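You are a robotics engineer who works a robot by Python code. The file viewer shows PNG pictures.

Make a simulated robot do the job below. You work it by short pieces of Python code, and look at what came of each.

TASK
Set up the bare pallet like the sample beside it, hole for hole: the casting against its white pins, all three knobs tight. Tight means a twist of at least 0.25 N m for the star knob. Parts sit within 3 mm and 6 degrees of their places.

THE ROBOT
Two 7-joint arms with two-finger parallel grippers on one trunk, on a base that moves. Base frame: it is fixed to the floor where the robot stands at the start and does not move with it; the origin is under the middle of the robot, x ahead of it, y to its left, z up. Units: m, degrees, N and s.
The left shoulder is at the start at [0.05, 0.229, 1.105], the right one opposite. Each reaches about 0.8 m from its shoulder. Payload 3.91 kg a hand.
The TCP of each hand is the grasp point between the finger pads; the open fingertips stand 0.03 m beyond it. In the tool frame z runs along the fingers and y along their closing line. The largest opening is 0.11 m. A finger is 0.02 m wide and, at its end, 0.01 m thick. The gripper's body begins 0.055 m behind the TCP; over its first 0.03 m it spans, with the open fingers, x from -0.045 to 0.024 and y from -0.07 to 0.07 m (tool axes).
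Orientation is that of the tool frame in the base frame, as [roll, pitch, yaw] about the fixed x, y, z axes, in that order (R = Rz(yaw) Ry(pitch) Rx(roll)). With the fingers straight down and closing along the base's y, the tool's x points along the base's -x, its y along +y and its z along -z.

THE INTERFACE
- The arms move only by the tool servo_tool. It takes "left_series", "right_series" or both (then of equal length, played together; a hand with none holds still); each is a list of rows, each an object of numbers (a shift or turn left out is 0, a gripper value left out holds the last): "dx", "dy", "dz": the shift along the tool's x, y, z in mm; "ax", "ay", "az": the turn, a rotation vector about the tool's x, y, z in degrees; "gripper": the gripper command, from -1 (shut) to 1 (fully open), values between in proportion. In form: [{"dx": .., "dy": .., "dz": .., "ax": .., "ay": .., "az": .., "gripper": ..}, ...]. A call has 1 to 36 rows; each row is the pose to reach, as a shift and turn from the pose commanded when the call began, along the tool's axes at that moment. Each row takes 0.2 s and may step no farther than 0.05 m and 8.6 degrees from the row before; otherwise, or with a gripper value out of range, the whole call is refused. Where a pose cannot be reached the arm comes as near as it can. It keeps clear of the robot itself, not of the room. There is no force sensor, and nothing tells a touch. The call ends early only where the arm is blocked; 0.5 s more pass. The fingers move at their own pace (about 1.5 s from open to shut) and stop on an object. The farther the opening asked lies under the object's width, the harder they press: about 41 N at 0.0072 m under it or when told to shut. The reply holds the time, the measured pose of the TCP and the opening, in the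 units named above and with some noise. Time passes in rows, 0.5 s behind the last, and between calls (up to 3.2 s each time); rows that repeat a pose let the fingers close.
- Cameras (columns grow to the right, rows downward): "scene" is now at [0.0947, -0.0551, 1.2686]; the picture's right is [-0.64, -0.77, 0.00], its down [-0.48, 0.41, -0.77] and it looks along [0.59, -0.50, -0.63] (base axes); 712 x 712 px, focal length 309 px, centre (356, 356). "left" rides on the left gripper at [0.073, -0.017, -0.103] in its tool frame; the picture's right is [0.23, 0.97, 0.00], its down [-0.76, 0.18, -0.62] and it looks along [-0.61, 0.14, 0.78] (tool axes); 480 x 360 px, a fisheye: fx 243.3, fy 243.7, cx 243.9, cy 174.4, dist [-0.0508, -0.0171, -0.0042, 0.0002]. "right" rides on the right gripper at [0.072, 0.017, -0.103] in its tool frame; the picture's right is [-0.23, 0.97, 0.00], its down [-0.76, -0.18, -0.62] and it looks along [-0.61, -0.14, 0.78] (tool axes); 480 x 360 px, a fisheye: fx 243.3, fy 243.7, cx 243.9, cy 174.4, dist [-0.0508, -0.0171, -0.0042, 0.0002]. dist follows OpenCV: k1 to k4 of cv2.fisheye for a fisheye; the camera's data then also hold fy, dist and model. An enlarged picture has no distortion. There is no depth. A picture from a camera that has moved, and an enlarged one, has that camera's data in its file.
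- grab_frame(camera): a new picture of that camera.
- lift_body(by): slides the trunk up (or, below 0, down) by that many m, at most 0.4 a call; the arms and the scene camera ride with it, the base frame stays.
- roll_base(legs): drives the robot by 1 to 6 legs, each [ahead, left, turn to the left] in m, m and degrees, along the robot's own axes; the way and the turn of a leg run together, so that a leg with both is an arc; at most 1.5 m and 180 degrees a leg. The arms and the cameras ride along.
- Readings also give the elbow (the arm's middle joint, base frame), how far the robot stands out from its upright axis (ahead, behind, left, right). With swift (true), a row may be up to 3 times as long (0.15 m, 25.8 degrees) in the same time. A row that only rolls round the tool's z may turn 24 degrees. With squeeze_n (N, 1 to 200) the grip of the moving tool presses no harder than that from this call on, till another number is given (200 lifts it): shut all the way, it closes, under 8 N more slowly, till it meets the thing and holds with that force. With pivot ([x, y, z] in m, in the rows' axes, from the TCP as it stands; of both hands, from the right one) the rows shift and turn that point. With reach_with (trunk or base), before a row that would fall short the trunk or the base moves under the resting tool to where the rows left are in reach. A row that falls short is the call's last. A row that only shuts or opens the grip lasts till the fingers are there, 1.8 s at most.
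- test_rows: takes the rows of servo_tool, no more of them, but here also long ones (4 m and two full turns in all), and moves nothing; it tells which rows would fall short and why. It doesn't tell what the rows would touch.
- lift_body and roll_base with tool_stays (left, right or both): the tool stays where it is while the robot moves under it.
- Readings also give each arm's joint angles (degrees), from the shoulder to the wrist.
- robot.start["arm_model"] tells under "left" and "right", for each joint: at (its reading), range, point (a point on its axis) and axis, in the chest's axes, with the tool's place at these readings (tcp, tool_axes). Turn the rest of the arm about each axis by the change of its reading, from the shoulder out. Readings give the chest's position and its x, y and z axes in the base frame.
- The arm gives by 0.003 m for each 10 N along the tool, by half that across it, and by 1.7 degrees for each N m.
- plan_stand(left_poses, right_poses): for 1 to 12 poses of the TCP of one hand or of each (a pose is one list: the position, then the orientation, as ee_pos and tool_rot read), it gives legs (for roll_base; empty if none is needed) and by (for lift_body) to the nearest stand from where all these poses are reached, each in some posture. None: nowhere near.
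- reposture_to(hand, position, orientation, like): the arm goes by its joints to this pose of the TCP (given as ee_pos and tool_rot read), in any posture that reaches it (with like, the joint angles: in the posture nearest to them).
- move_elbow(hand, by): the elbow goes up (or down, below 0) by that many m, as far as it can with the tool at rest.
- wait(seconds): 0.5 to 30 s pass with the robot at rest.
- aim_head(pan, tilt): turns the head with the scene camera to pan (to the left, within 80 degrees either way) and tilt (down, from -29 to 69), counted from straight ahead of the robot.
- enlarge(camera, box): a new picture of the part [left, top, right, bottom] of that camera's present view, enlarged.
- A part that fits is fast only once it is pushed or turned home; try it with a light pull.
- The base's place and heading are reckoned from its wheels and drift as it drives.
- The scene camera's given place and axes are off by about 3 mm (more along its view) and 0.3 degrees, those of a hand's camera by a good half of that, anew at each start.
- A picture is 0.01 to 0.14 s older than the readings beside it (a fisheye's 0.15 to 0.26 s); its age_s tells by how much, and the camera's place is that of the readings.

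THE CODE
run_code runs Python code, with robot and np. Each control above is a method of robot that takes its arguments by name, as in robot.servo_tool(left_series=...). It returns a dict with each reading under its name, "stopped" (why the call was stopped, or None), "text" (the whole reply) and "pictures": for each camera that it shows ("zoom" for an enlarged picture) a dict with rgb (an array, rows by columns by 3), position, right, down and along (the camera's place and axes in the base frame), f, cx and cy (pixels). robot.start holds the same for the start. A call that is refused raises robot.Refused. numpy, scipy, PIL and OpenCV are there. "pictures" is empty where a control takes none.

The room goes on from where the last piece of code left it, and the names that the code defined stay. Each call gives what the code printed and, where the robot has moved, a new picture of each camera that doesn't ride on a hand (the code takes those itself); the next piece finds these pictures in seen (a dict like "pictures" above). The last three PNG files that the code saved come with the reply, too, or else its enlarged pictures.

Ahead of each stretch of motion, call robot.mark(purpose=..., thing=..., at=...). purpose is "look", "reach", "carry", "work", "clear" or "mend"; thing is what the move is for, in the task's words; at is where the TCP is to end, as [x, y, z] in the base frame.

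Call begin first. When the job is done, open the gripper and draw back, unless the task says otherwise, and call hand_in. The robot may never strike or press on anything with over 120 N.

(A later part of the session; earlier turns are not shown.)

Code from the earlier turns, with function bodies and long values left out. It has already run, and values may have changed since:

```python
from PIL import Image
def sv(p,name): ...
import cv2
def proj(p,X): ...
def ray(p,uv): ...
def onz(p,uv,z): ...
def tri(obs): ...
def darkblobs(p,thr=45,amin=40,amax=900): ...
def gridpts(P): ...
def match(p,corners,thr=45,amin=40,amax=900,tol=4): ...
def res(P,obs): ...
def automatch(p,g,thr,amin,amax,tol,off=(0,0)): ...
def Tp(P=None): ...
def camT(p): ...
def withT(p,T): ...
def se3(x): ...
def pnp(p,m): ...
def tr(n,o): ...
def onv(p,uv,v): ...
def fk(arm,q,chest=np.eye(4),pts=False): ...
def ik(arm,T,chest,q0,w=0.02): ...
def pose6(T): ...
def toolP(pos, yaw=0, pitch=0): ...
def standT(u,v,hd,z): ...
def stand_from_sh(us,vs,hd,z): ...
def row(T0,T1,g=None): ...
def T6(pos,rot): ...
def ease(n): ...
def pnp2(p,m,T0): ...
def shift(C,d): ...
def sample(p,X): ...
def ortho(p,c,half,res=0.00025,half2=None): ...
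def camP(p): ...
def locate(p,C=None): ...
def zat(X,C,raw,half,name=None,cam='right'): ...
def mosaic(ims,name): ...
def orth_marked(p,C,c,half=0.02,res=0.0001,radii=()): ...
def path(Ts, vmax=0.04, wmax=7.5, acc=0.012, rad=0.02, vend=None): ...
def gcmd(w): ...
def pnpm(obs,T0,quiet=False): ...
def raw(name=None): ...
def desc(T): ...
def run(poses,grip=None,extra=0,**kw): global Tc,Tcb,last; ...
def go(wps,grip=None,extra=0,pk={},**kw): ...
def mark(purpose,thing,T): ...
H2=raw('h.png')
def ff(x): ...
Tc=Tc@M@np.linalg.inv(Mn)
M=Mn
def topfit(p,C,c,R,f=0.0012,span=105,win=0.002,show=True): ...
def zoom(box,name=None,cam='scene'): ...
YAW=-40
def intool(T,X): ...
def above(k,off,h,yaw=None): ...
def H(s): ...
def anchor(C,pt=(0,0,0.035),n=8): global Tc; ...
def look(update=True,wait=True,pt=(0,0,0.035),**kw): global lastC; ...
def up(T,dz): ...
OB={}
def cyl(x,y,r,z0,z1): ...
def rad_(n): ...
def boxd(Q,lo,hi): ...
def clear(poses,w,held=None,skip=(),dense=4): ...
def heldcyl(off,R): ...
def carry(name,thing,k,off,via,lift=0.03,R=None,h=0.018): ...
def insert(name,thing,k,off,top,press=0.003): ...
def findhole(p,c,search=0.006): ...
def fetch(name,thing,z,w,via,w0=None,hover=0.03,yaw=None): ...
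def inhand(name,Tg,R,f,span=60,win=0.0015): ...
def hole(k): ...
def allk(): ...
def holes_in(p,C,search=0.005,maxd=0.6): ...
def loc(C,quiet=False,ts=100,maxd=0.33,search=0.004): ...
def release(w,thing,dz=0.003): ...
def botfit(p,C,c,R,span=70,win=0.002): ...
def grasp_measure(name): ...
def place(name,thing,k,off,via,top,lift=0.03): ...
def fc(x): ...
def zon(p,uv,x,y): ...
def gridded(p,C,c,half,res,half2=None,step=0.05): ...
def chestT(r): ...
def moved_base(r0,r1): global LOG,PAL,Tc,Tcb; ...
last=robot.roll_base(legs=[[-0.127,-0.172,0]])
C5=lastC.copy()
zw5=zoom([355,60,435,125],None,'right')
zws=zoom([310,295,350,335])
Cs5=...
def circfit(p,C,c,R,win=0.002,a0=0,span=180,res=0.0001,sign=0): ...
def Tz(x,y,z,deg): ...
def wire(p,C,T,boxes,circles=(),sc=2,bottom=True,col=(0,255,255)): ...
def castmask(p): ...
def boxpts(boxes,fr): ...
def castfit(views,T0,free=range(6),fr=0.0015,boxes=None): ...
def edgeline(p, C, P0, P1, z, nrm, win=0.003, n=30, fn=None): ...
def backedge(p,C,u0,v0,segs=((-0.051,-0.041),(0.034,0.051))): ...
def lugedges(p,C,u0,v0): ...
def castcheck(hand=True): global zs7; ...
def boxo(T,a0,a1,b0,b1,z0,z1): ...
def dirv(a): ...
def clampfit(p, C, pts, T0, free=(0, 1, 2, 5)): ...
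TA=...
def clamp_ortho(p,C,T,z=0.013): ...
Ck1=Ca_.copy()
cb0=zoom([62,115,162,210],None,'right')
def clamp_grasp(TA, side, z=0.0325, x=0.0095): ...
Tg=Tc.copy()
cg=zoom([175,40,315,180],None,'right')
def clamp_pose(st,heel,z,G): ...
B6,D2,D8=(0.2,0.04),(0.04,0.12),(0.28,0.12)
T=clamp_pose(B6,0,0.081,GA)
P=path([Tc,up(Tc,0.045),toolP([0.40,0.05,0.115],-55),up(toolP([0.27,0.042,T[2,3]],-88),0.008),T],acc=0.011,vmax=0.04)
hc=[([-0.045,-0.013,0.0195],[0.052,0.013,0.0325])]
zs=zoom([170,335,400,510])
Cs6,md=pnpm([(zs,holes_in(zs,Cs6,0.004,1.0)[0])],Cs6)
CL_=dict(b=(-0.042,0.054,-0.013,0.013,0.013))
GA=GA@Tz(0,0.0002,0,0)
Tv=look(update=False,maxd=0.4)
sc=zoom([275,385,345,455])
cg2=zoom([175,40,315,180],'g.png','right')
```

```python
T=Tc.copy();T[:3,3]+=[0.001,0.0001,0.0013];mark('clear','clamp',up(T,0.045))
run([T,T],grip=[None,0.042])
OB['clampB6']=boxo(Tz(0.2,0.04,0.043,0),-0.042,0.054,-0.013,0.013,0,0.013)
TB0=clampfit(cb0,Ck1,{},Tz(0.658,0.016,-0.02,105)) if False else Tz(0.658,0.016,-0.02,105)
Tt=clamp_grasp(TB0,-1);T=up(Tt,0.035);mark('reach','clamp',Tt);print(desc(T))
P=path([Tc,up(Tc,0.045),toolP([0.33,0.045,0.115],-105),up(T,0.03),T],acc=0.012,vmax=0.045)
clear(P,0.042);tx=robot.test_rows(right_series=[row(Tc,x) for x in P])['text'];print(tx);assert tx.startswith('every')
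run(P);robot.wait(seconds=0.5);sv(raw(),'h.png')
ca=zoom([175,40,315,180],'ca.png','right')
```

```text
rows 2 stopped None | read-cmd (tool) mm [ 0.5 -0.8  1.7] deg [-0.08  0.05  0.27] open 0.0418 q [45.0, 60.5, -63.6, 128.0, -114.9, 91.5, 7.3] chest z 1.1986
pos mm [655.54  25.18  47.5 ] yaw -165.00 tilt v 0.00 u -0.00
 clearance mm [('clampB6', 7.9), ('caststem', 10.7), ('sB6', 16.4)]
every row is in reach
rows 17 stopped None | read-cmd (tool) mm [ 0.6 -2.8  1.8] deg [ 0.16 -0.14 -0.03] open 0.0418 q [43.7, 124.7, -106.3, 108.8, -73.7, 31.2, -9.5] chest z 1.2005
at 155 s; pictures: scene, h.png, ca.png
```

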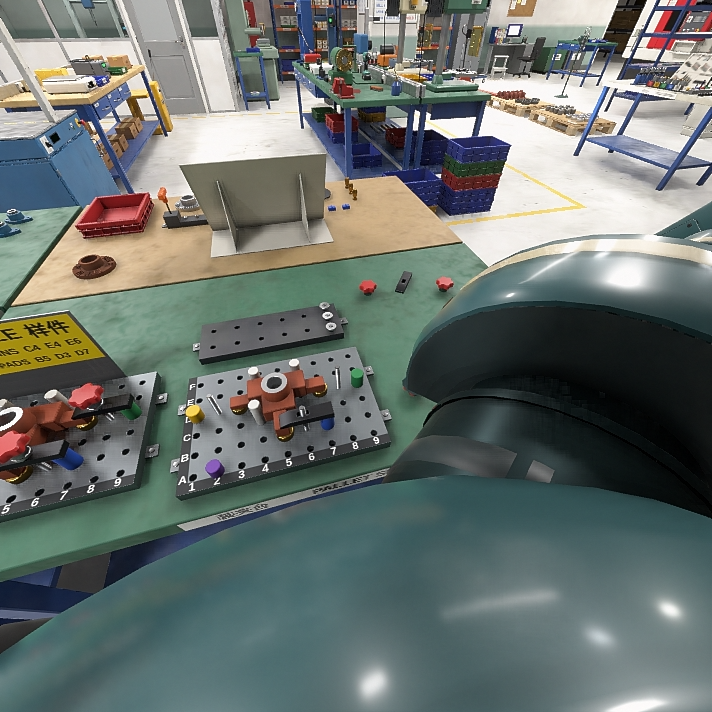

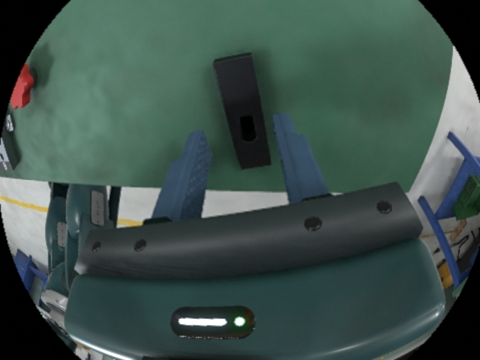

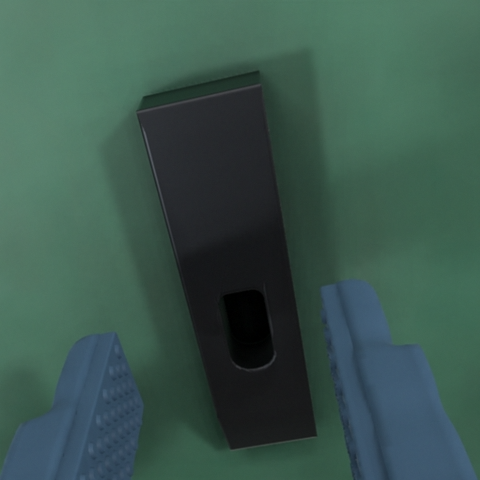

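```python
Ca_=Tc@M;zbody=zoom([10,170,130,320],None,'right');Cbody=Ca_.copy()
TA=clampfit(ca,Ca_,dict(hl=(137,111),hr=(260,85),hlb=(144,96),hrb=(259,71),nl=(231,449),nr=(317,436)),TB0)
assert abs(TA[2,3]+0.02)<0.003
T=clamp_grasp(TA,-1);print(desc(T))
P=path([Tc,up(T,0.02),T],acc=0.008,rad=0.008)
run(P+[T],grip=[0.042]*len(P)+[0]);Tg=Tc.copy();GA=np.linalg.inv(Tg)@TA
cg=zoom([175,50,315,190],None,'right');o1=clamp_ortho(cg,Tc@M,TA)
assert 0.024<last['right_opening']<0.027
T=clamp_pose(D2,180,0.066,GA);print(desc(T));mark('carry','clamp',clamp_pose(D2,180,0.027,GA))
P=path([Tc,up(Tc,0.045),toolP([0.42,0.07,0.125],-130),toolP([0.06,0.118,0.125],-91),up(T,0.015),T],acc=0.011,vmax=0.045,rad=0.015)
hc=[([-0.052,-0.013,0.0195],[0.045,0.013,0.0325])]
assert clear(P,0.026,hc)>0.004;tx=robot.test_rows(right_series=[row(Tc,x) for x in P])['text'];print(tx);assert tx.startswith('every')
run(P)
Tv=look(maxd=0.4,search=0.006,pt=GA[:3,3])
cg2=zoom([175,50,315,190],None,'right')
zs=zoom([170,335,400,510]);Cs6,md=pnpm([(zs,holes_in(zs,Cs6,0.004,1.0)[0])],Cs6)
sc=zoom([165,360,245,440])
Image.fromarray(wire(sc,Cs6,Tv@GA,CL_.values(),[(0,0,0.013,0.0056)],sc=1.3)).save('s.png')
Image.fromarray(np.vstack([o1,clamp_ortho(cg2,Tv@M,Tv@GA),clamp_ortho(cg2,Tv@M,Tz(0.04,0.12,0.060,180),0)])).save('o.png');print((Tv@GA)[:3,3])
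```

```text
clamp [660.79  16.42 -21.27] [  0.     0.   103.21] res [-0.1  0.1  0.9 -1.5 -0.6  1.5  0.2  0.4 -0.6  0.2 -0.1 -0.6]
pos mm [658.62  25.67  11.23] yaw -166.79 tilt v 0.00 u -0.00
rows 6 stopped None | read-cmd (tool) mm [ 0.9 -1.9 -0.2] deg [ 0.05 -0.14 -0.22] open 0.0257 q [43.7, 118.5, -110.9, 104.8, -73.8, 26.0, -7.1] chest z 1.2005
pos mm [ 30.5 120.   98.5] yaw -90.00 tilt v 0.00 u -0.00
 clearance mm [('sD2', 6.0), ('boss', 20.0), ('sD8', 24.5)]
every row is in reach
rows 20 stopped None | read-cmd (tool) mm [ 1.2 -1.3  2.9] deg [ 0.02 -0.05  0.37] open 0.0257 q [61.1, 27.0, -64.0, 87.1, -116.4, 99.5, -2.8] chest z 1.2002
tiles 10 holes 18 ['green', 'yellow', 'pad1', 'pad2', 'blue', 'pin2', 'pin1'] med px 0.065
 cmd  pos mm [ 30.5 120.   98.5] yaw -90.00 tilt v 0.00 u -0.00
 seen pos mm [ 29.44 118.86  98.28] yaw -90.26 tilt v -0.09 u 0.14
[0.039  0.1189 0.0658]
at 162 s; pictures: scene, s.png, o.png
```

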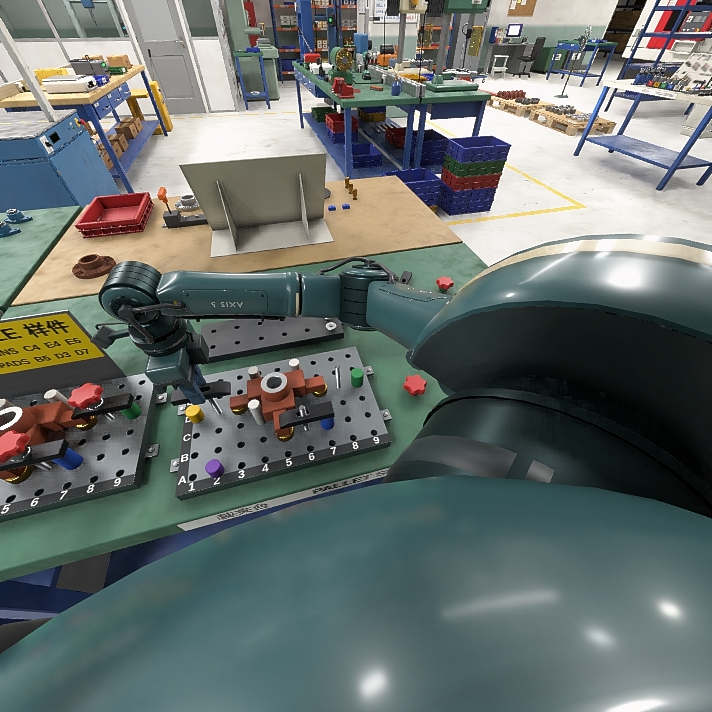

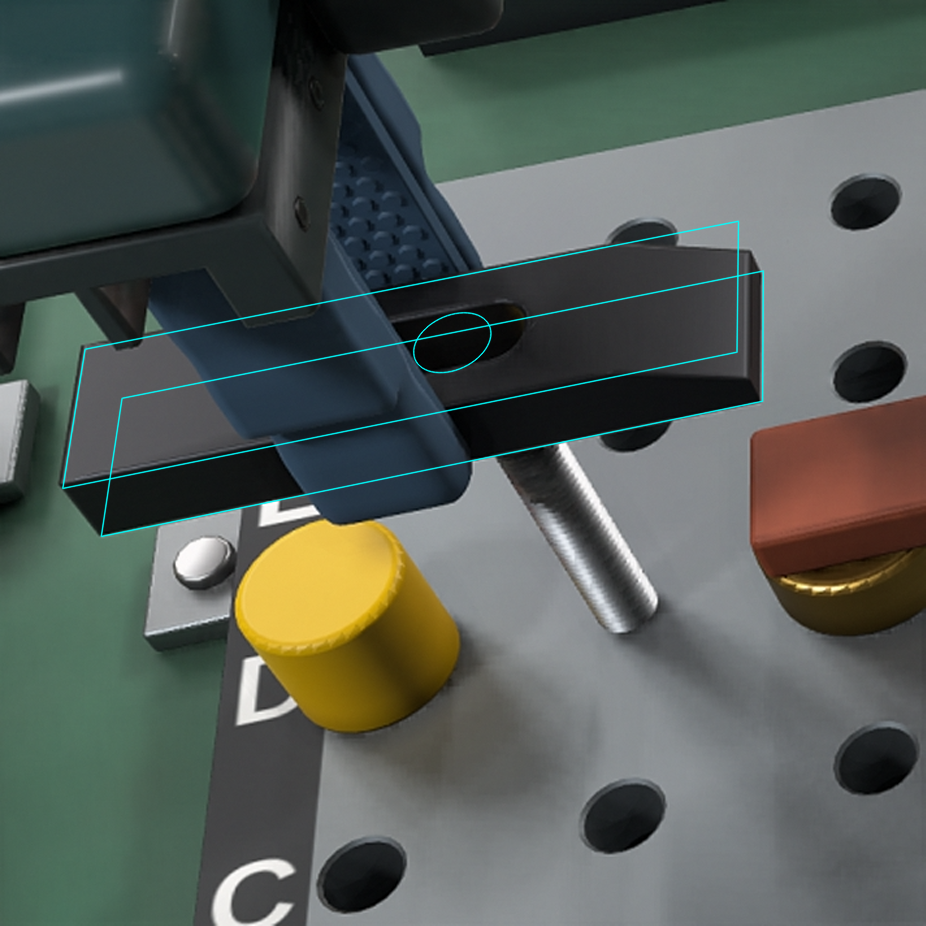

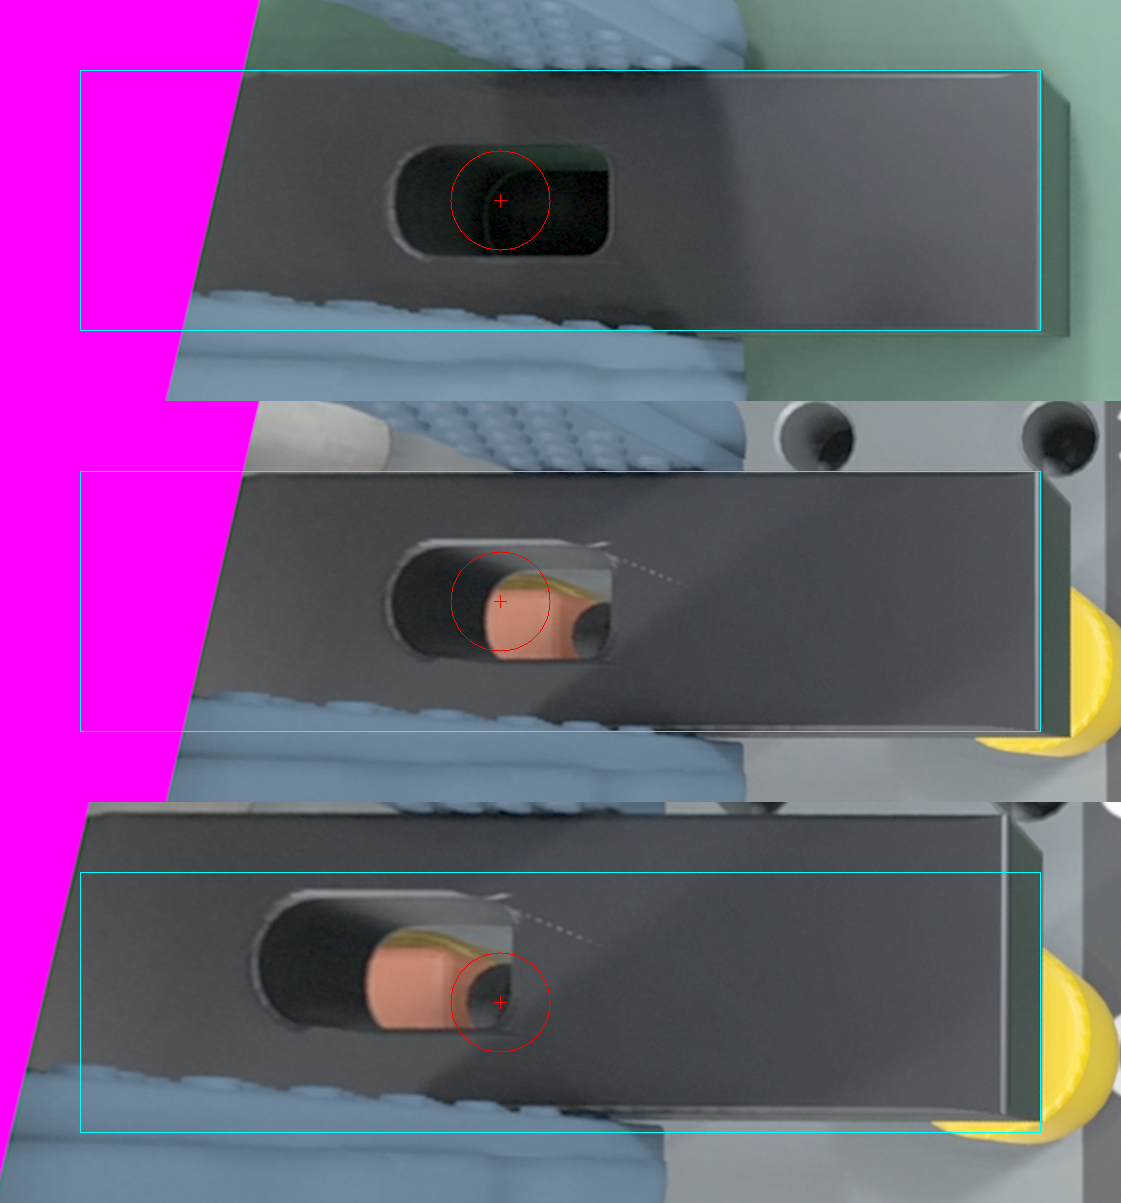

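```python
go([clamp_pose(D2,180,0.0635,GA),clamp_pose(D2,180,0.0255,GA)],pk=dict(acc=0.004,rad=0.001,vmax=0.010))
Tv=look(update=False,maxd=0.4);print((Tv@GA)[:3,3]);Xcl=(Tv@GA)[:3,3]
sc=zoom([170,370,250,450]);Image.fromarray(wire(sc,Cs6,Tz(0.04,0.12,0.027,180),CL_.values(),sc=1.3)).save('s.png')
a_,b_=withT(zw5,C5),withT(zws,Cs5)
W={}
for n,uh,us in [('w1',(96,253),(370,520)),('w2',(190,289),(315,347)),('w3',(278,321),(264,184))]: W[n]=tr(n,[(a_,uh),(b_,us)])
ims=[[orth_marked(p_,C_,np.r_[W[n][:2],z],half=0.018,radii=[0.0135,0.0055]) for n in W] for p_,C_,z in [(zw5,C5,0.011),(zws,Cs5,0.011),(zws,Cs5,0.006)]]
Image.fromarray(np.vstack([np.hstack(i) for i in ims])).save('o.png')
```

```text
rows 7 stopped None | read-cmd (tool) mm [ 0.6 -0.9  0.6] deg [-0.   -0.17 -0.18] open 0.0257 q [58.1, 26.9, -66.0, 84.4, -118.8, 94.7, -4.8] chest z 1.2003
tiles 10 holes 19 ['pad2', 'blue', 'yellow', 'pin2', 'green', 'pin1', 'pad1'] med px 0.097
 cmd  pos mm [ 30.5 120.   58. ] yaw -90.00 tilt v 0.00 u -0.00
 seen pos mm [ 31.61 120.29  59.  ] yaw -89.81 tilt v -0.21 u 0.10
[0.0412 0.1204 0.0265]
w1 [0.3016 0.2951 0.0157] [array([ 0.2, -0.2]), array([0.6, 0.1])]
w2 [0.3017 0.3368 0.0157] [array([ 0.7, -0.4]), array([1.4, 0.3])]
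w3 [0.3013 0.3745 0.0193] [array([ 1. , -0.4]), array([1.5, 0.7])]
at 164 s; pictures: scene, s.png, o.png
```

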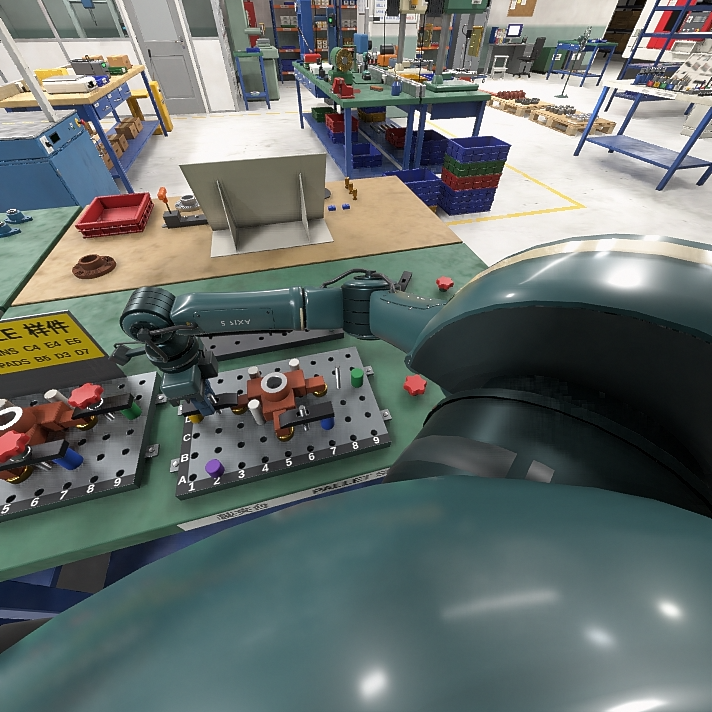

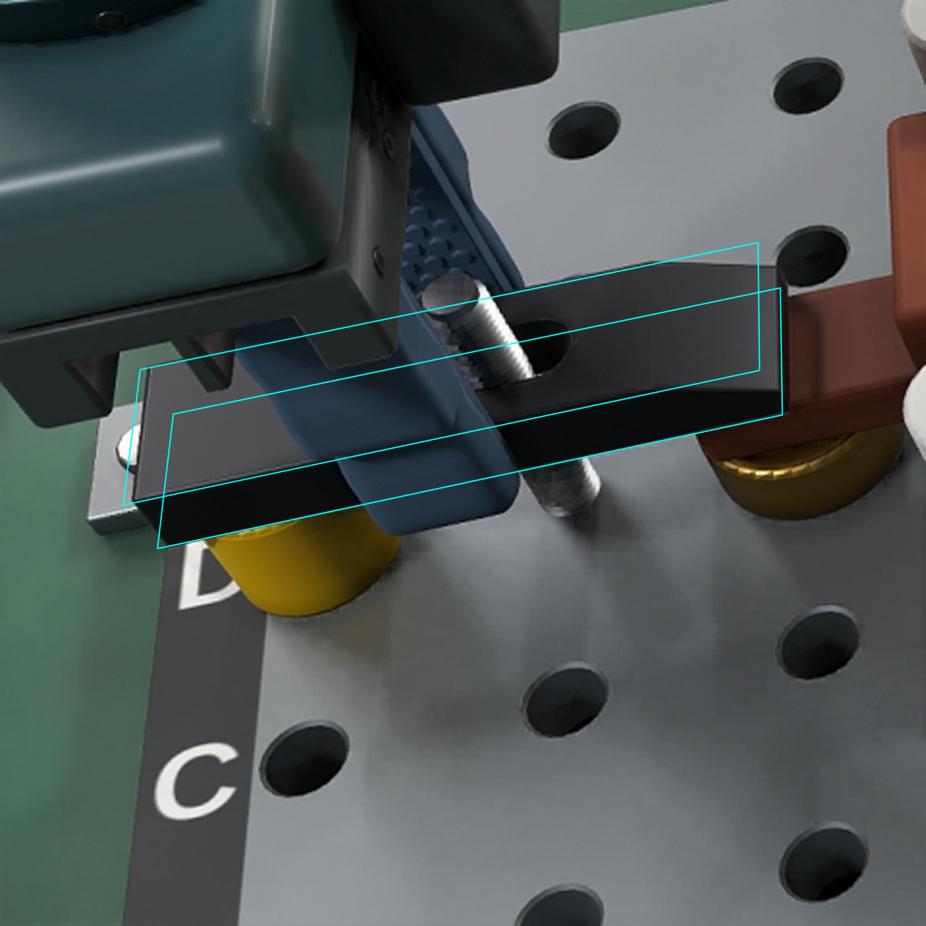

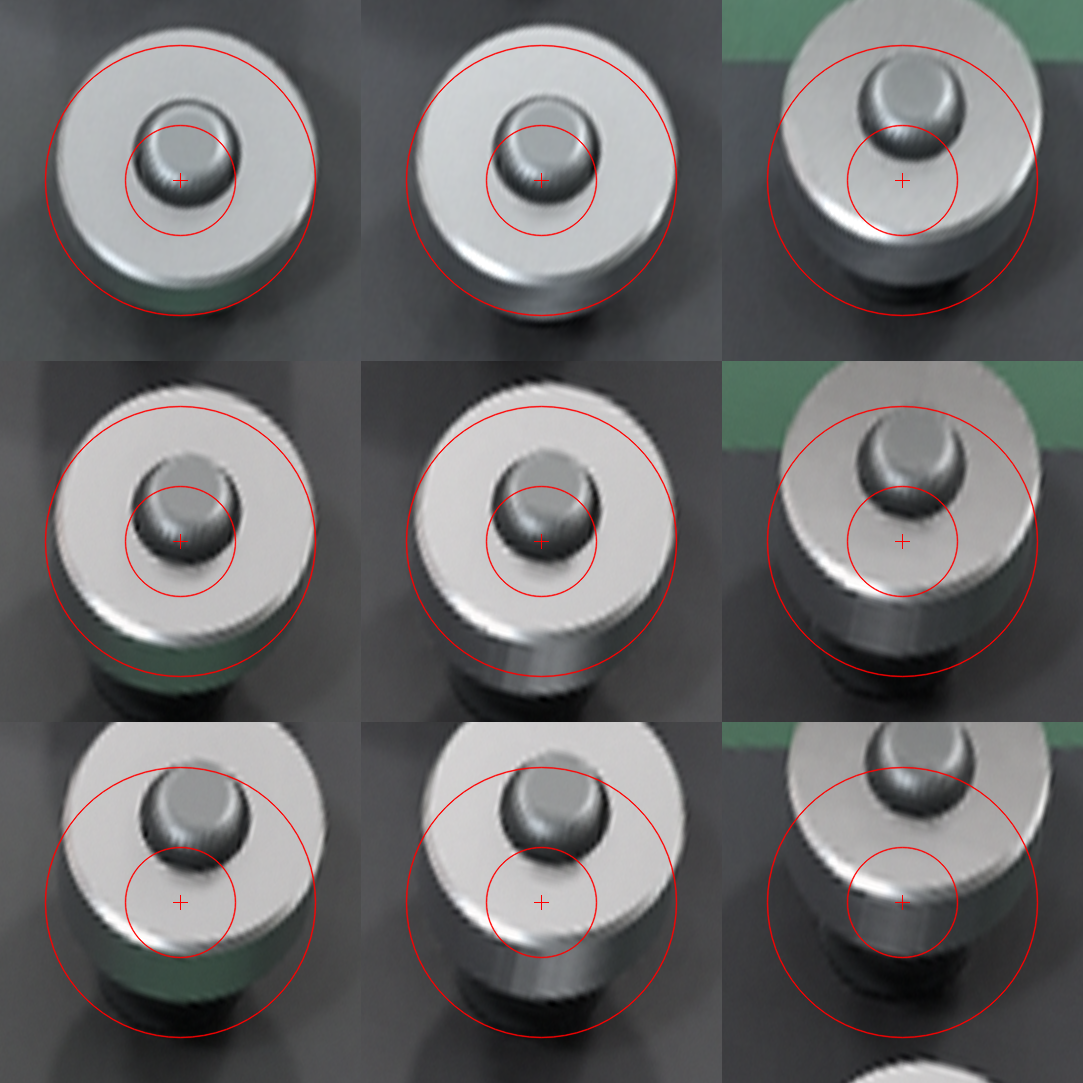

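```python
T=Tc.copy();T[:3,3]+=[-0.0011,-0.0003,0.001];mark('clear','clamp',up(T,0.045))
run([T,T],grip=[None,0.040])
OB['clampD2']=boxo(Tz(0.04,0.12,0.027,180),-0.042,0.054,-0.013,0.013,0,0.013)
WP=dict(w1=(0.3022,0.298),w2=(0.3022,0.340),w3=(0.3022,0.382))
for n,(x,y) in WP.items(): OB[n]=cyl(x,y,0.013,0,0.0125)
def washer_fetch(n,via,w0=None,n0=3):
    global offw
    Tt=toolP(WP[n]+(0.035,),YAW);T=up(Tt,0.017);mark('reach','washer',Tt)
    P=path([Tc]+via+[up(T,0.02),T],acc=0.012,vmax=0.045,rad=0.015);gs=[w0 if (w0 and i<n0) else 0.038 for i in range(len(P))]
    assert min(clear(P,0.038),clear(P[:n0+2],w0) if w0 else 1)>0.003
    tx=robot.test_rows(right_series=[row(Tc,x) for x in P])['text'];assert tx.startswith('every'),tx
    run(P,grip=gs);Tv=look(maxd=0.35,search=0.005)
    g=zat(WP[n]+(0.011,),lastC,H2,40);X,R_,e,im=circfit(g,lastC,WP[n]+(0.0107,),0.013,win=0.003,a0=50,span=100,sign=-1);print(' washer',(X*1e3).round(2),round(R_*1e3,2),round(e*1e3,2))
    assert np.linalg.norm(X[:2]-WP[n])<0.0015
    Tt=toolP([X[0],X[1],0.035],YAW);P=path([Tc,up(Tt,0.010),Tt],acc=0.005,rad=0.004)
    run(P+[Tt],grip=[0.038]*len(P)+[0]);OB.pop(n)
    Tv=look(wait=False,maxd=0.35)
    g=zat(WP[n]+(0.011,),lastC,H2,40);X,R_,e,im2=circfit(g,lastC,WP[n]+(0.011,),0.0054,win=0.002,sign=1);offw=intool(Tv,X-[0,0,0.005]);print(' in hand',(offw*1e3).round(2),round(R_*1e3,2),round(e*1e3,2))
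    mosaic([cv2.resize(im,(480,480)),cv2.resize(im2,(480,480)),g['rgb']],'o.png')
washer_fetch('w1',[up(Tc,0.042),toolP([0.07,0.21,0.102],-80)])
```

```text
rows 2 stopped None | read-cmd (tool) mm [-0.1 -0.7  2.1] deg [ 0.1  -0.17 -0.18] open 0.0406 q [58.2, 26.8, -66.0, 84.3, -118.8, 94.7, -4.9] chest z 1.2002
 clearance mm [('clampD2', 5.7), ('sD2', 9.4), ('w1', 11.3)]
rows 13 stopped None | read-cmd (tool) mm [-0.7 -0.3  2.4] deg [ 0.25 -0.25 -0.18] open 0.0379 q [56.2, 59.9, -63.9, 72.1, -104.5, 81.7, -95.7] chest z 1.2002
tiles 5 holes 10 ['green', 'pin3', 'purple', 'pad3'] med px 0.131
 cmd  pos mm [302.2 298.   52. ] yaw -40.00 tilt v 0.00 u -0.00
 seen pos mm [303.28 299.41  50.23] yaw -39.87 tilt v -0.07 u 0.06
 washer [302.34 297.94  10.7 ] 12.39 0.01
rows 5 stopped None | read-cmd (tool) mm [0.2 0.3 0.5] deg [-0.25  0.04 -0.2 ] open 0.023 q [54.8, 59.4, -64.1, 71.6, -104.6, 79.6, -95.7] chest z 1.2002
tiles 3 holes 5 ['pin3', 'green', 'purple', 'pad3'] med px 0.104
 cmd  pos mm [302.34 297.94  35.  ] yaw -40.00 tilt v 0.00 u -0.00
 seen pos mm [301.57 297.3   36.54] yaw -39.84 tilt v 0.19 u 0.32
 in hand [-0.68  0.04 30.54] 5.46 0.0
at 170 s; pictures: scene, o.png
```

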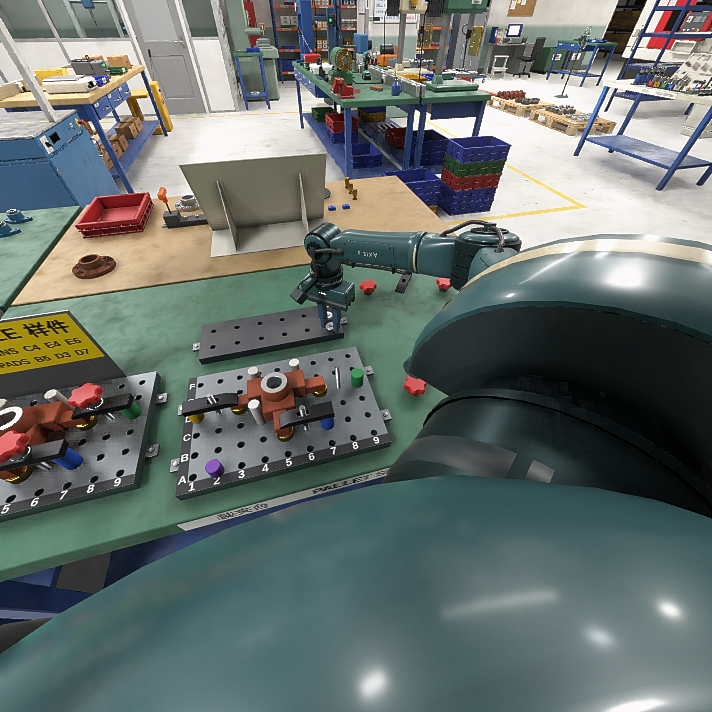

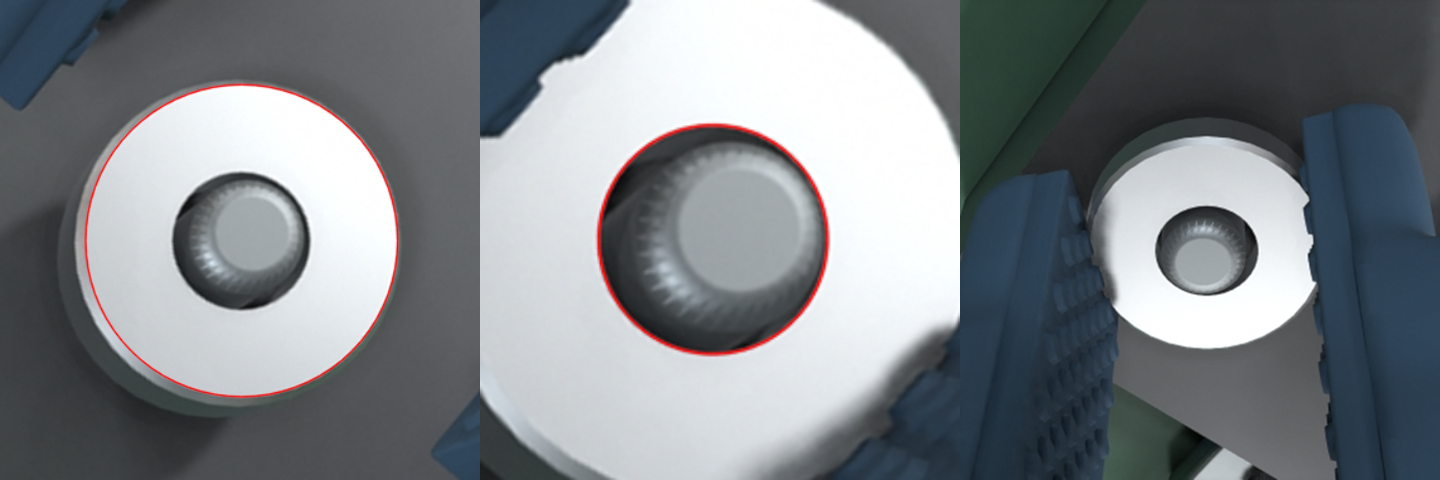

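```python
def over(st,z,off,yaw=None):
    T=toolP([0,0,0],YAW if yaw is None else yaw);T[:3,3]=np.array([st[0],st[1],z])-T[:3,:3]@off;return T
def washer_hover(st,top,via):
    T=over(st,top+0.004,offw);mark('carry','washer',over(st,top-0.02,offw))
    P=path([Tc,up(Tc,0.03)]+via+[up(T,0.012),T],acc=0.010,vmax=0.04,rad=0.012)
    assert clear(P,0.026,[([-0.013,-0.013,0.025],[0.013,0.013,0.031])])>0.002
    tx=robot.test_rows(right_series=[row(Tc,x) for x in P])['text'];assert tx.startswith('every'),tx
    run(P)
def washer_see(st,top,Tv):
    c=(Tv@np.r_[offw-[0,0,0.005],1])[:3];g=zat(c,Tv@M,H2,40);X,R_,e,im=circfit(g,Tv@M,c,0.0054,win=0.0012);o=intool(Tv,X-[0,0,0.005])
    print(' hole at',(X*1e3).round(2),'R',round(R_*1e3,2),round(e*1e3,2),'in hand',(o*1e3).round(2))
    mosaic([cv2.resize(im,(480,480)),cv2.resize(orth_marked(g,Tv@M,st+(top,),half=0.012,radii=[0.0037]),(480,480)),g['rgb']],'o.png');return o
washer_hover(B6,0.076,[toolP([0.27,0.2,0.115],YAW)])
Tv=look(update=False,maxd=0.4);robot.wait(seconds=0.5);Tv=look(update=False,maxd=0.4)
o=washer_see(B6,0.076,Tv)
sc=zoom([280,380,330,430]);Image.fromarray(wire(sc,Cs6,Tv@Tz(*offw,0),[],[(0,0,0,0.013),(0,0,-0.005,0.0125)],sc=1)).save('s.png')
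```

```text
clearance mm [('sB6', 3.5), ('w2', 10.2), ('boss', 22.4)]
rows 13 stopped None | read-cmd (tool) mm [-0.8  0.8  1.7] deg [ 0.2   0.02 -0.32] open 0.023 q [53.1, 59.8, -65.1, 128.9, -108.5, 95.0, -40.8] chest z 1.2002
tiles 12 holes 16 ['pad2', 'pad1', 'yellow'] med px 0.149
 cmd  pos mm [199.59  39.45 110.54] yaw -40.00 tilt v 0.00 u -0.00
 seen pos mm [200.53  40.72 110.28] yaw -39.82 tilt v -0.03 u -0.12
tiles 12 holes 18 ['pad2', 'pad1', 'yellow'] med px 0.186
 cmd  pos mm [199.59  39.45 110.54] yaw -40.00 tilt v 0.00 u -0.00
 seen pos mm [200.67  40.87 110.41] yaw -39.82 tilt v -0.03 u -0.11
 hole at [201.04  41.39  84.86] R 5.46 0.0 in hand [-0.66  0.1  30.54]
at 174 s; pictures: scene, o.png, s.png
```

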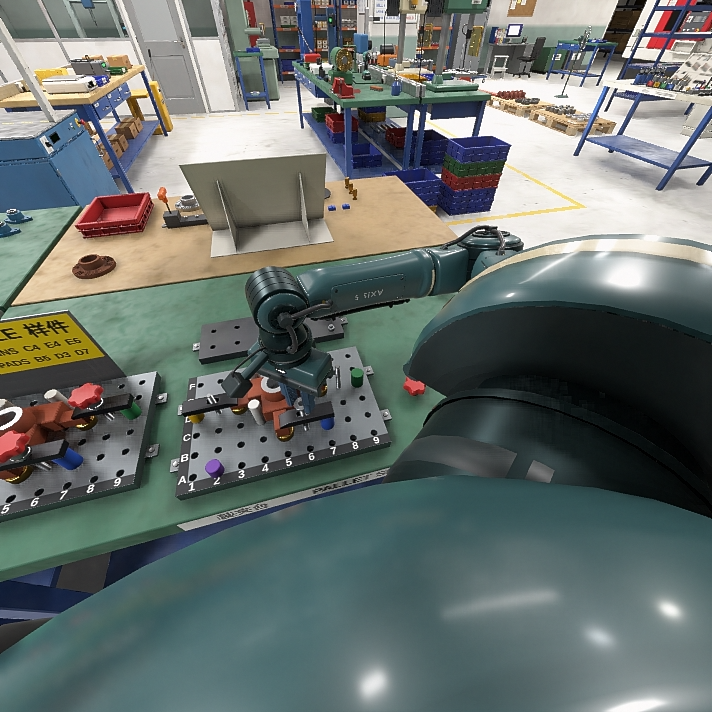

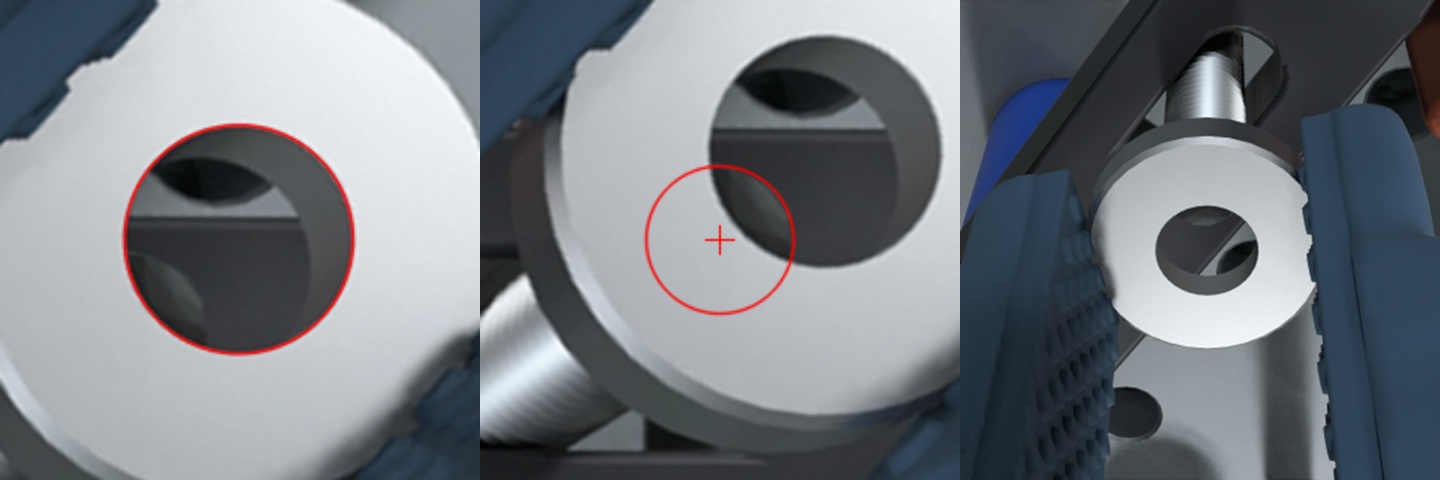

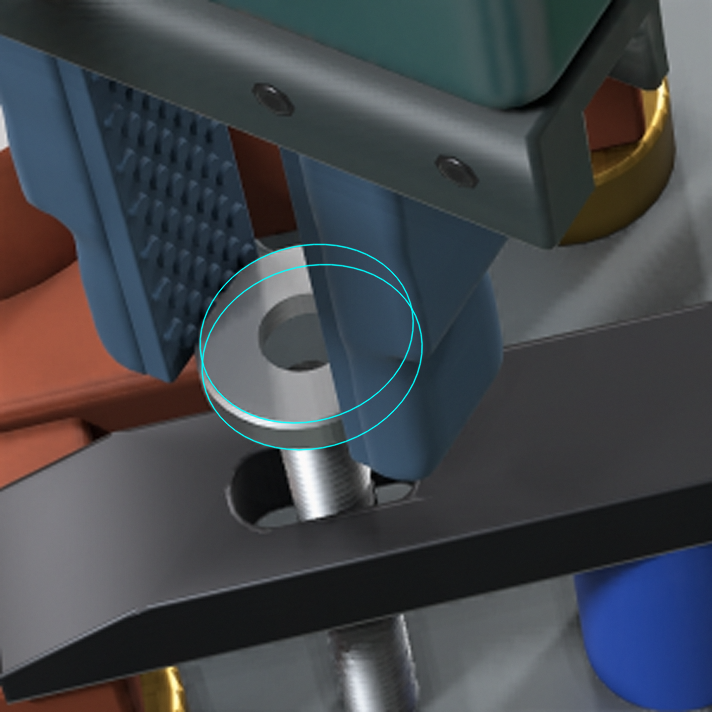

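```python
def fine(target,pt,gain=0.8,tol=0.0005,maxn=3,Tv=None,see=None):
    # small closed-loop steps till tool point pt is over target (xy) at its height
    for i in range(maxn+1):
        e=np.array(target)-(Tv@np.r_[pt,1])[:3];print(' error mm',(e*1e3).round(2))
        if (np.linalg.norm(e[:2])<tol and abs(e[2])<0.004) or i==maxn: return e
        T=Tc.copy();T[:3,3]+=e*[gain,gain,1];go([T],pk=dict(acc=0.003))
        Tv=look(update=False,maxd=0.4)
def washer_down(st,top,Tv,zc):
    global Tc
    e=fine(st+(top+0.0015,),offw,Tv=Tv);assert np.linalg.norm(e[:2])<0.0007
    Tc[:3,3]=np.array(st+(top+0.0015,))-e-Tc[:3,:3]@offw
    T=over(st,zc+0.0006,offw);T0=Tc.copy();T0[:2,3]=T[:2,3];T0[2,3]-=0.0005
    go([T],pk=dict(acc=0.003,vmax=0.006))
    Tv=look(update=False,maxd=0.4);o=washer_see(st,top,Tv);print(' washer bottom',((Tv@np.r_[o,1])[:3]*1e3).round(2));return Tv,o
offw=o
Tv,o=washer_down(B6,0.076,Tv,0.056)
sc=zoom([280,385,330,435],'s.png')
```

```text
error mm [-1.04 -1.39 -2.36]
rows 2 stopped None | read-cmd (tool) mm [1.  1.  1.2] deg [ 0.2   0.02 -0.32] open 0.023 q [52.8, 59.4, -65.4, 128.9, -109.0, 94.8, -40.5] chest z 1.2002
tiles 12 holes 17 ['pad2', 'pad1', 'yellow'] med px 0.12
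 cmd  pos mm [198.77  38.34 108.18] yaw -40.00 tilt v 0.00 u -0.00
 seen pos mm [199.03  38.74 107.77] yaw -39.82 tilt v -0.07 u -0.08
 error mm [0.59 0.73 0.27]
rows 2 stopped None | read-cmd (tool) mm [1.1 1.2 1.7] deg [ 0.2   0.02 -0.32] open 0.023 q [52.8, 59.5, -65.4, 128.8, -109.0, 94.8, -40.6] chest z 1.2002
tiles 12 holes 17 ['pad2', 'pad1', 'yellow'] med px 0.163
 cmd  pos mm [199.23  38.93 108.45] yaw -40.00 tilt v 0.00 u -0.00
 seen pos mm [199.34  39.78 107.73] yaw -39.82 tilt v -0.03 u -0.09
 error mm [ 0.3  -0.3   0.31]
rows 6 stopped None | read-cmd (tool) mm [-0.6 -0.7  0.7] deg [ 0.2   0.02 -0.32] open 0.023 q [50.7, 59.4, -66.9, 127.7, -111.9, 92.5, -41.3] chest z 1.2002
tiles 13 holes 20 ['pad2', 'yellow', 'pad1'] med px 0.269
 cmd  pos mm [199.65  39.42  87.14] yaw -40.00 tilt v 0.00 u -0.00
 seen pos mm [200.14  39.16  88.28] yaw -39.81 tilt v -0.07 u -0.07
 hole at [200.46  39.65  62.74] R 5.4 0.07 in hand [-0.58  0.12 30.54]
 washer bottom [200.46  39.65  57.74]
at 179 s; pictures: scene, o.png, s.png
```

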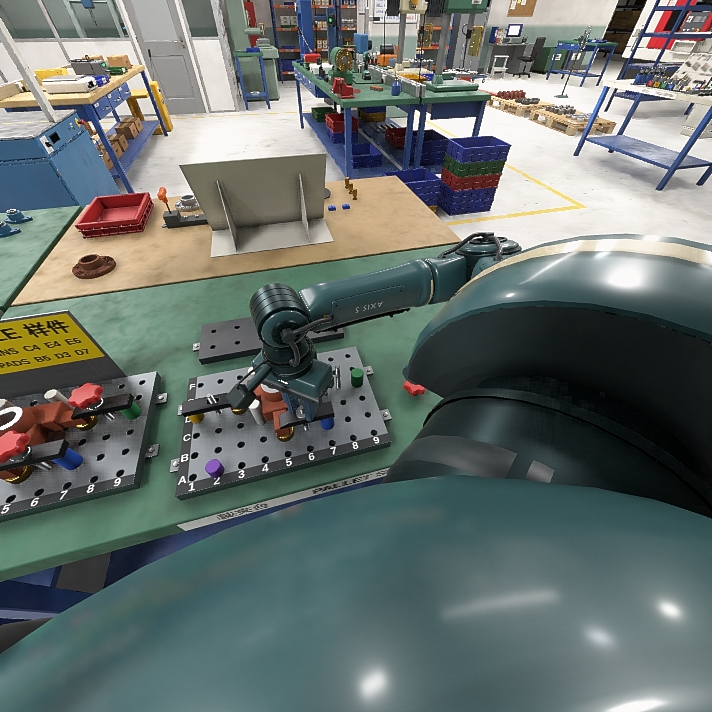

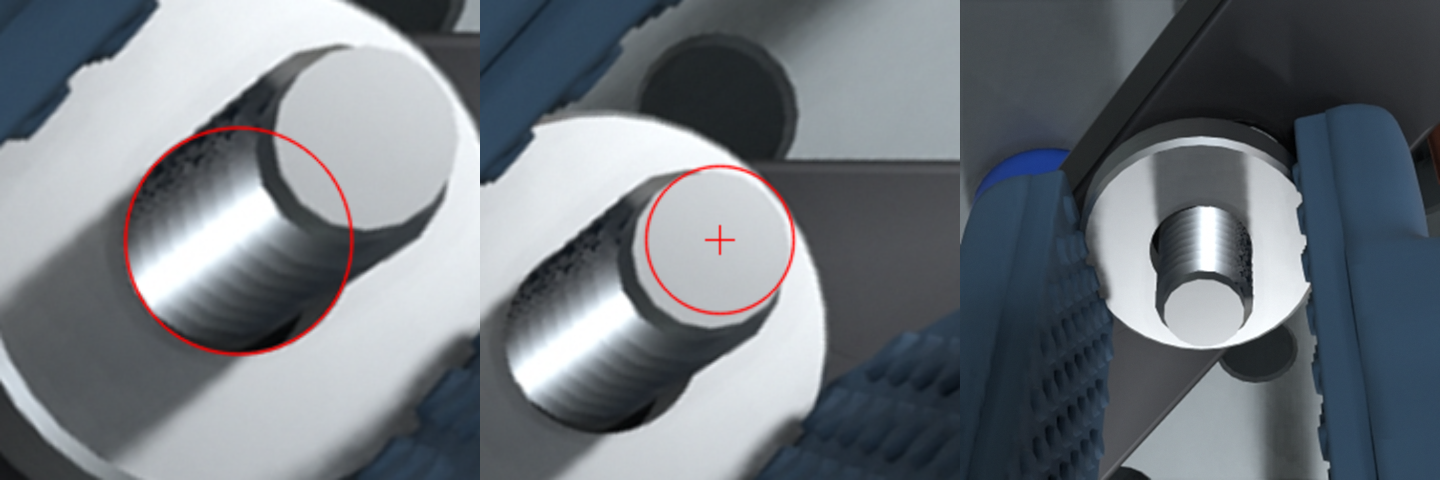

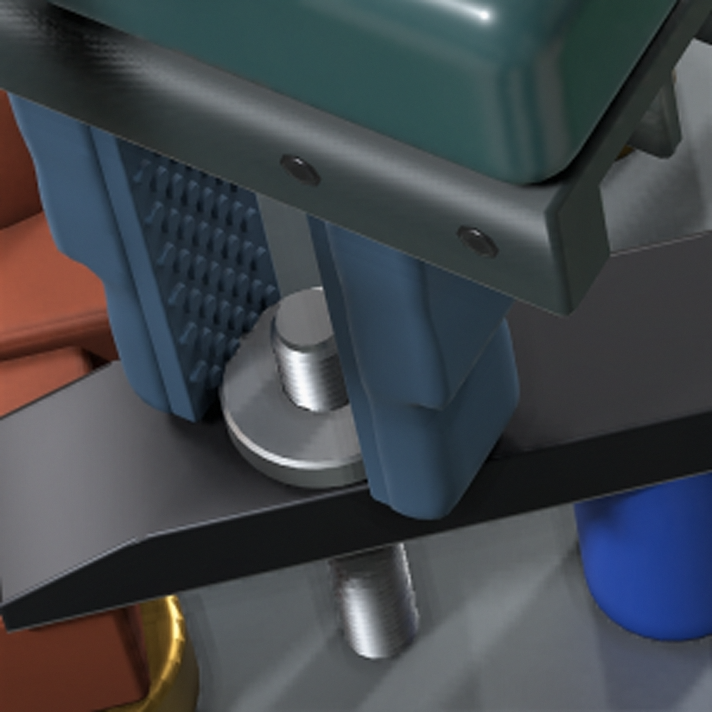

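```python
anchor(lastC);mark('clear','washer',up(Tc,0.03))
run([Tc],grip=0.038)
OB['wB6']=cyl(0.2,0.04,0.013,0.056,0.061)
washer_fetch('w2',[up(Tc,0.03),toolP([0.27,0.2,0.115],YAW)])
assert abs(offw[2]-0.030)<0.002
washer_hover(D2,0.059,[toolP([0.12,0.21,0.105],YAW)])
Tv=look(update=False,maxd=0.4);o=washer_see(D2,0.059,Tv)
```

```text
rows 1 stopped None | read-cmd (tool) mm [-0.5 -0.8  0.8] deg [ 0.2   0.02 -0.32] open 0.0382 q [50.6, 59.4, -66.9, 127.7, -111.9, 92.5, -41.3] chest z 1.2002
 clearance mm [('clampB6', 3.6), ('wB6', 5.3), ('w2', 11.3)]
rows 13 stopped None | read-cmd (tool) mm [-0.4 -1.   1.2] deg [ 0.3   0.02 -0.32] open 0.0382 q [59.5, 53.0, -61.6, 57.2, -106.7, 83.4, -104.5] chest z 1.2002
tiles 3 holes 8 ['pin3', 'green', 'pad3'] med px 0.125
 cmd  pos mm [302.2 340.   52. ] yaw -40.00 tilt v 0.00 u -0.00
 seen pos mm [303.08 339.15  52.18] yaw -39.86 tilt v 0.08 u -0.04
 washer [302.39 339.91  10.7 ] 12.39 0.01
rows 5 stopped None | read-cmd (tool) mm [ 1.6 -0.9  1.1] deg [ 0.2   0.03 -0.34] open 0.0231 q [58.4, 51.4, -62.0, 54.6, -106.9, 81.2, -105.4] chest z 1.2002
tiles 3 holes 7 ['green', 'pin3'] med px 0.084
 cmd  pos mm [302.39 339.91  35.  ] yaw -40.00 tilt v 0.00 u -0.00
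 seen pos mm [301.35 339.97  33.85] yaw -39.84 tilt v 0.03 u -0.05
 in hand [-0.37 -0.32 27.85] 5.45 0.0
Traceback (most recent call last):
  File "code82", line 6, in <module>
    assert abs(offw[2]-0.030)<0.002
           ^^^^^^^^^^^^^^^^^^^^^^^^
AssertionError
at 184 s; pictures: scene, o.png
```

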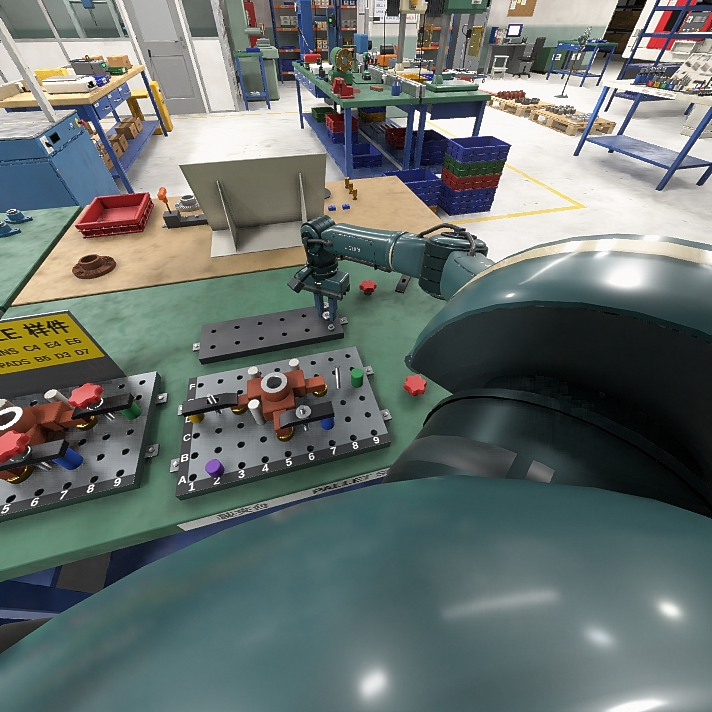

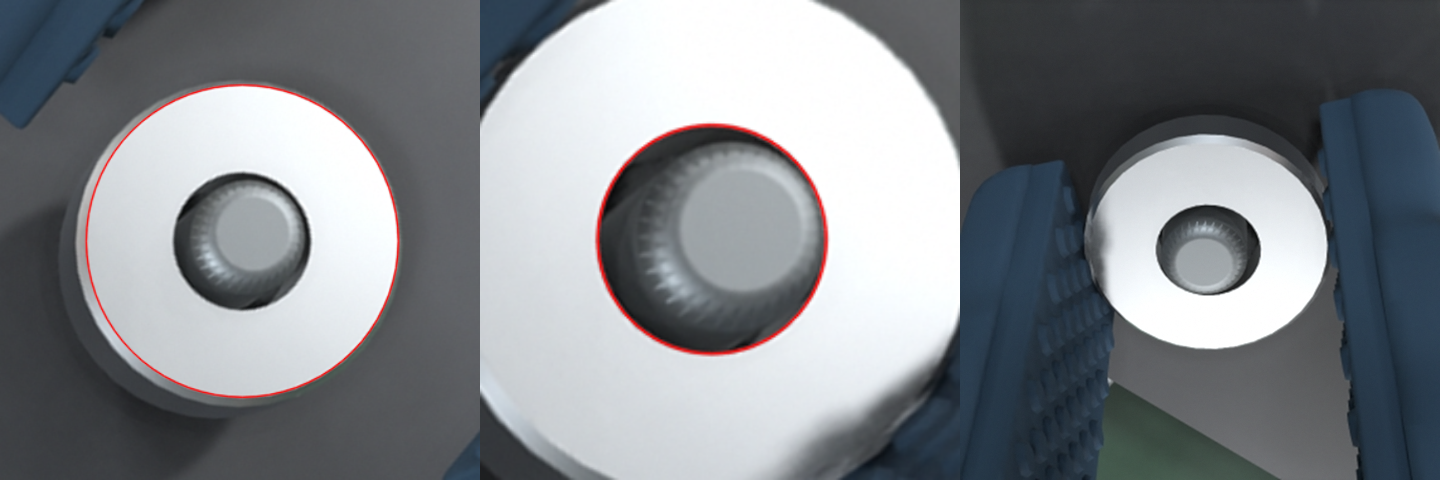

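```python
offw[1]=0
washer_hover(D2,0.059,[toolP([0.12,0.21,0.105],YAW)])
Tv=look(update=False,maxd=0.4);o=washer_see(D2,0.059,Tv)
assert np.linalg.norm(o-offw)<0.001
offw=o
def washer_down(st,top,Tv,zc):
    global Tc
    e=fine(st+(top+0.0018,),offw,Tv=Tv,tol=0.0008,gain=0.65);assert np.linalg.norm(e[:2])<0.0009
    Tc[:3,3]=np.array(st+(top+0.0018,))-e*[0.6,0.6,1]-Tc[:3,:3]@offw
    T=over(st,zc+0.0008+max(0,0.030-offw[2]),offw)
    go([T],pk=dict(acc=0.003,vmax=0.006))
    Tv=look(update=False,maxd=0.4);o=washer_see(st,top,Tv);print(' washer bottom',((Tv@np.r_[o,1])[:3]*1e3).round(2));return Tv,o
Tv,o=washer_down(D2,0.059,Tv,0.040)
sc=zoom([180,375,230,425],'s.png')
```

```text
clearance mm [('sD2', -0.1), ('w3', 9.9), ('pin2', 16.2)]
Traceback (most recent call last):
  File "code83", line 3, in <module>
    washer_hover(D2,0.059,[toolP([0.12,0.21,0.105],YAW)])
    ~~~~~~~~~~~~^^^^^^^^^^^^^^^^^^^^^^^^^^^^^^^^^^^^^^^^^
  File "code80", line 7, in washer_hover
    assert clear(P,0.026,[([-0.013,-0.013,0.025],[0.013,0.013,0.031])])>0.002
           ^^^^^^^^^^^^^^^^^^^^^^^^^^^^^^^^^^^^^^^^^^^^^^^^^^^^^^^^^^^^^^^^^^
AssertionError
at 184 s; pictures: none, as the robot has not moved
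```

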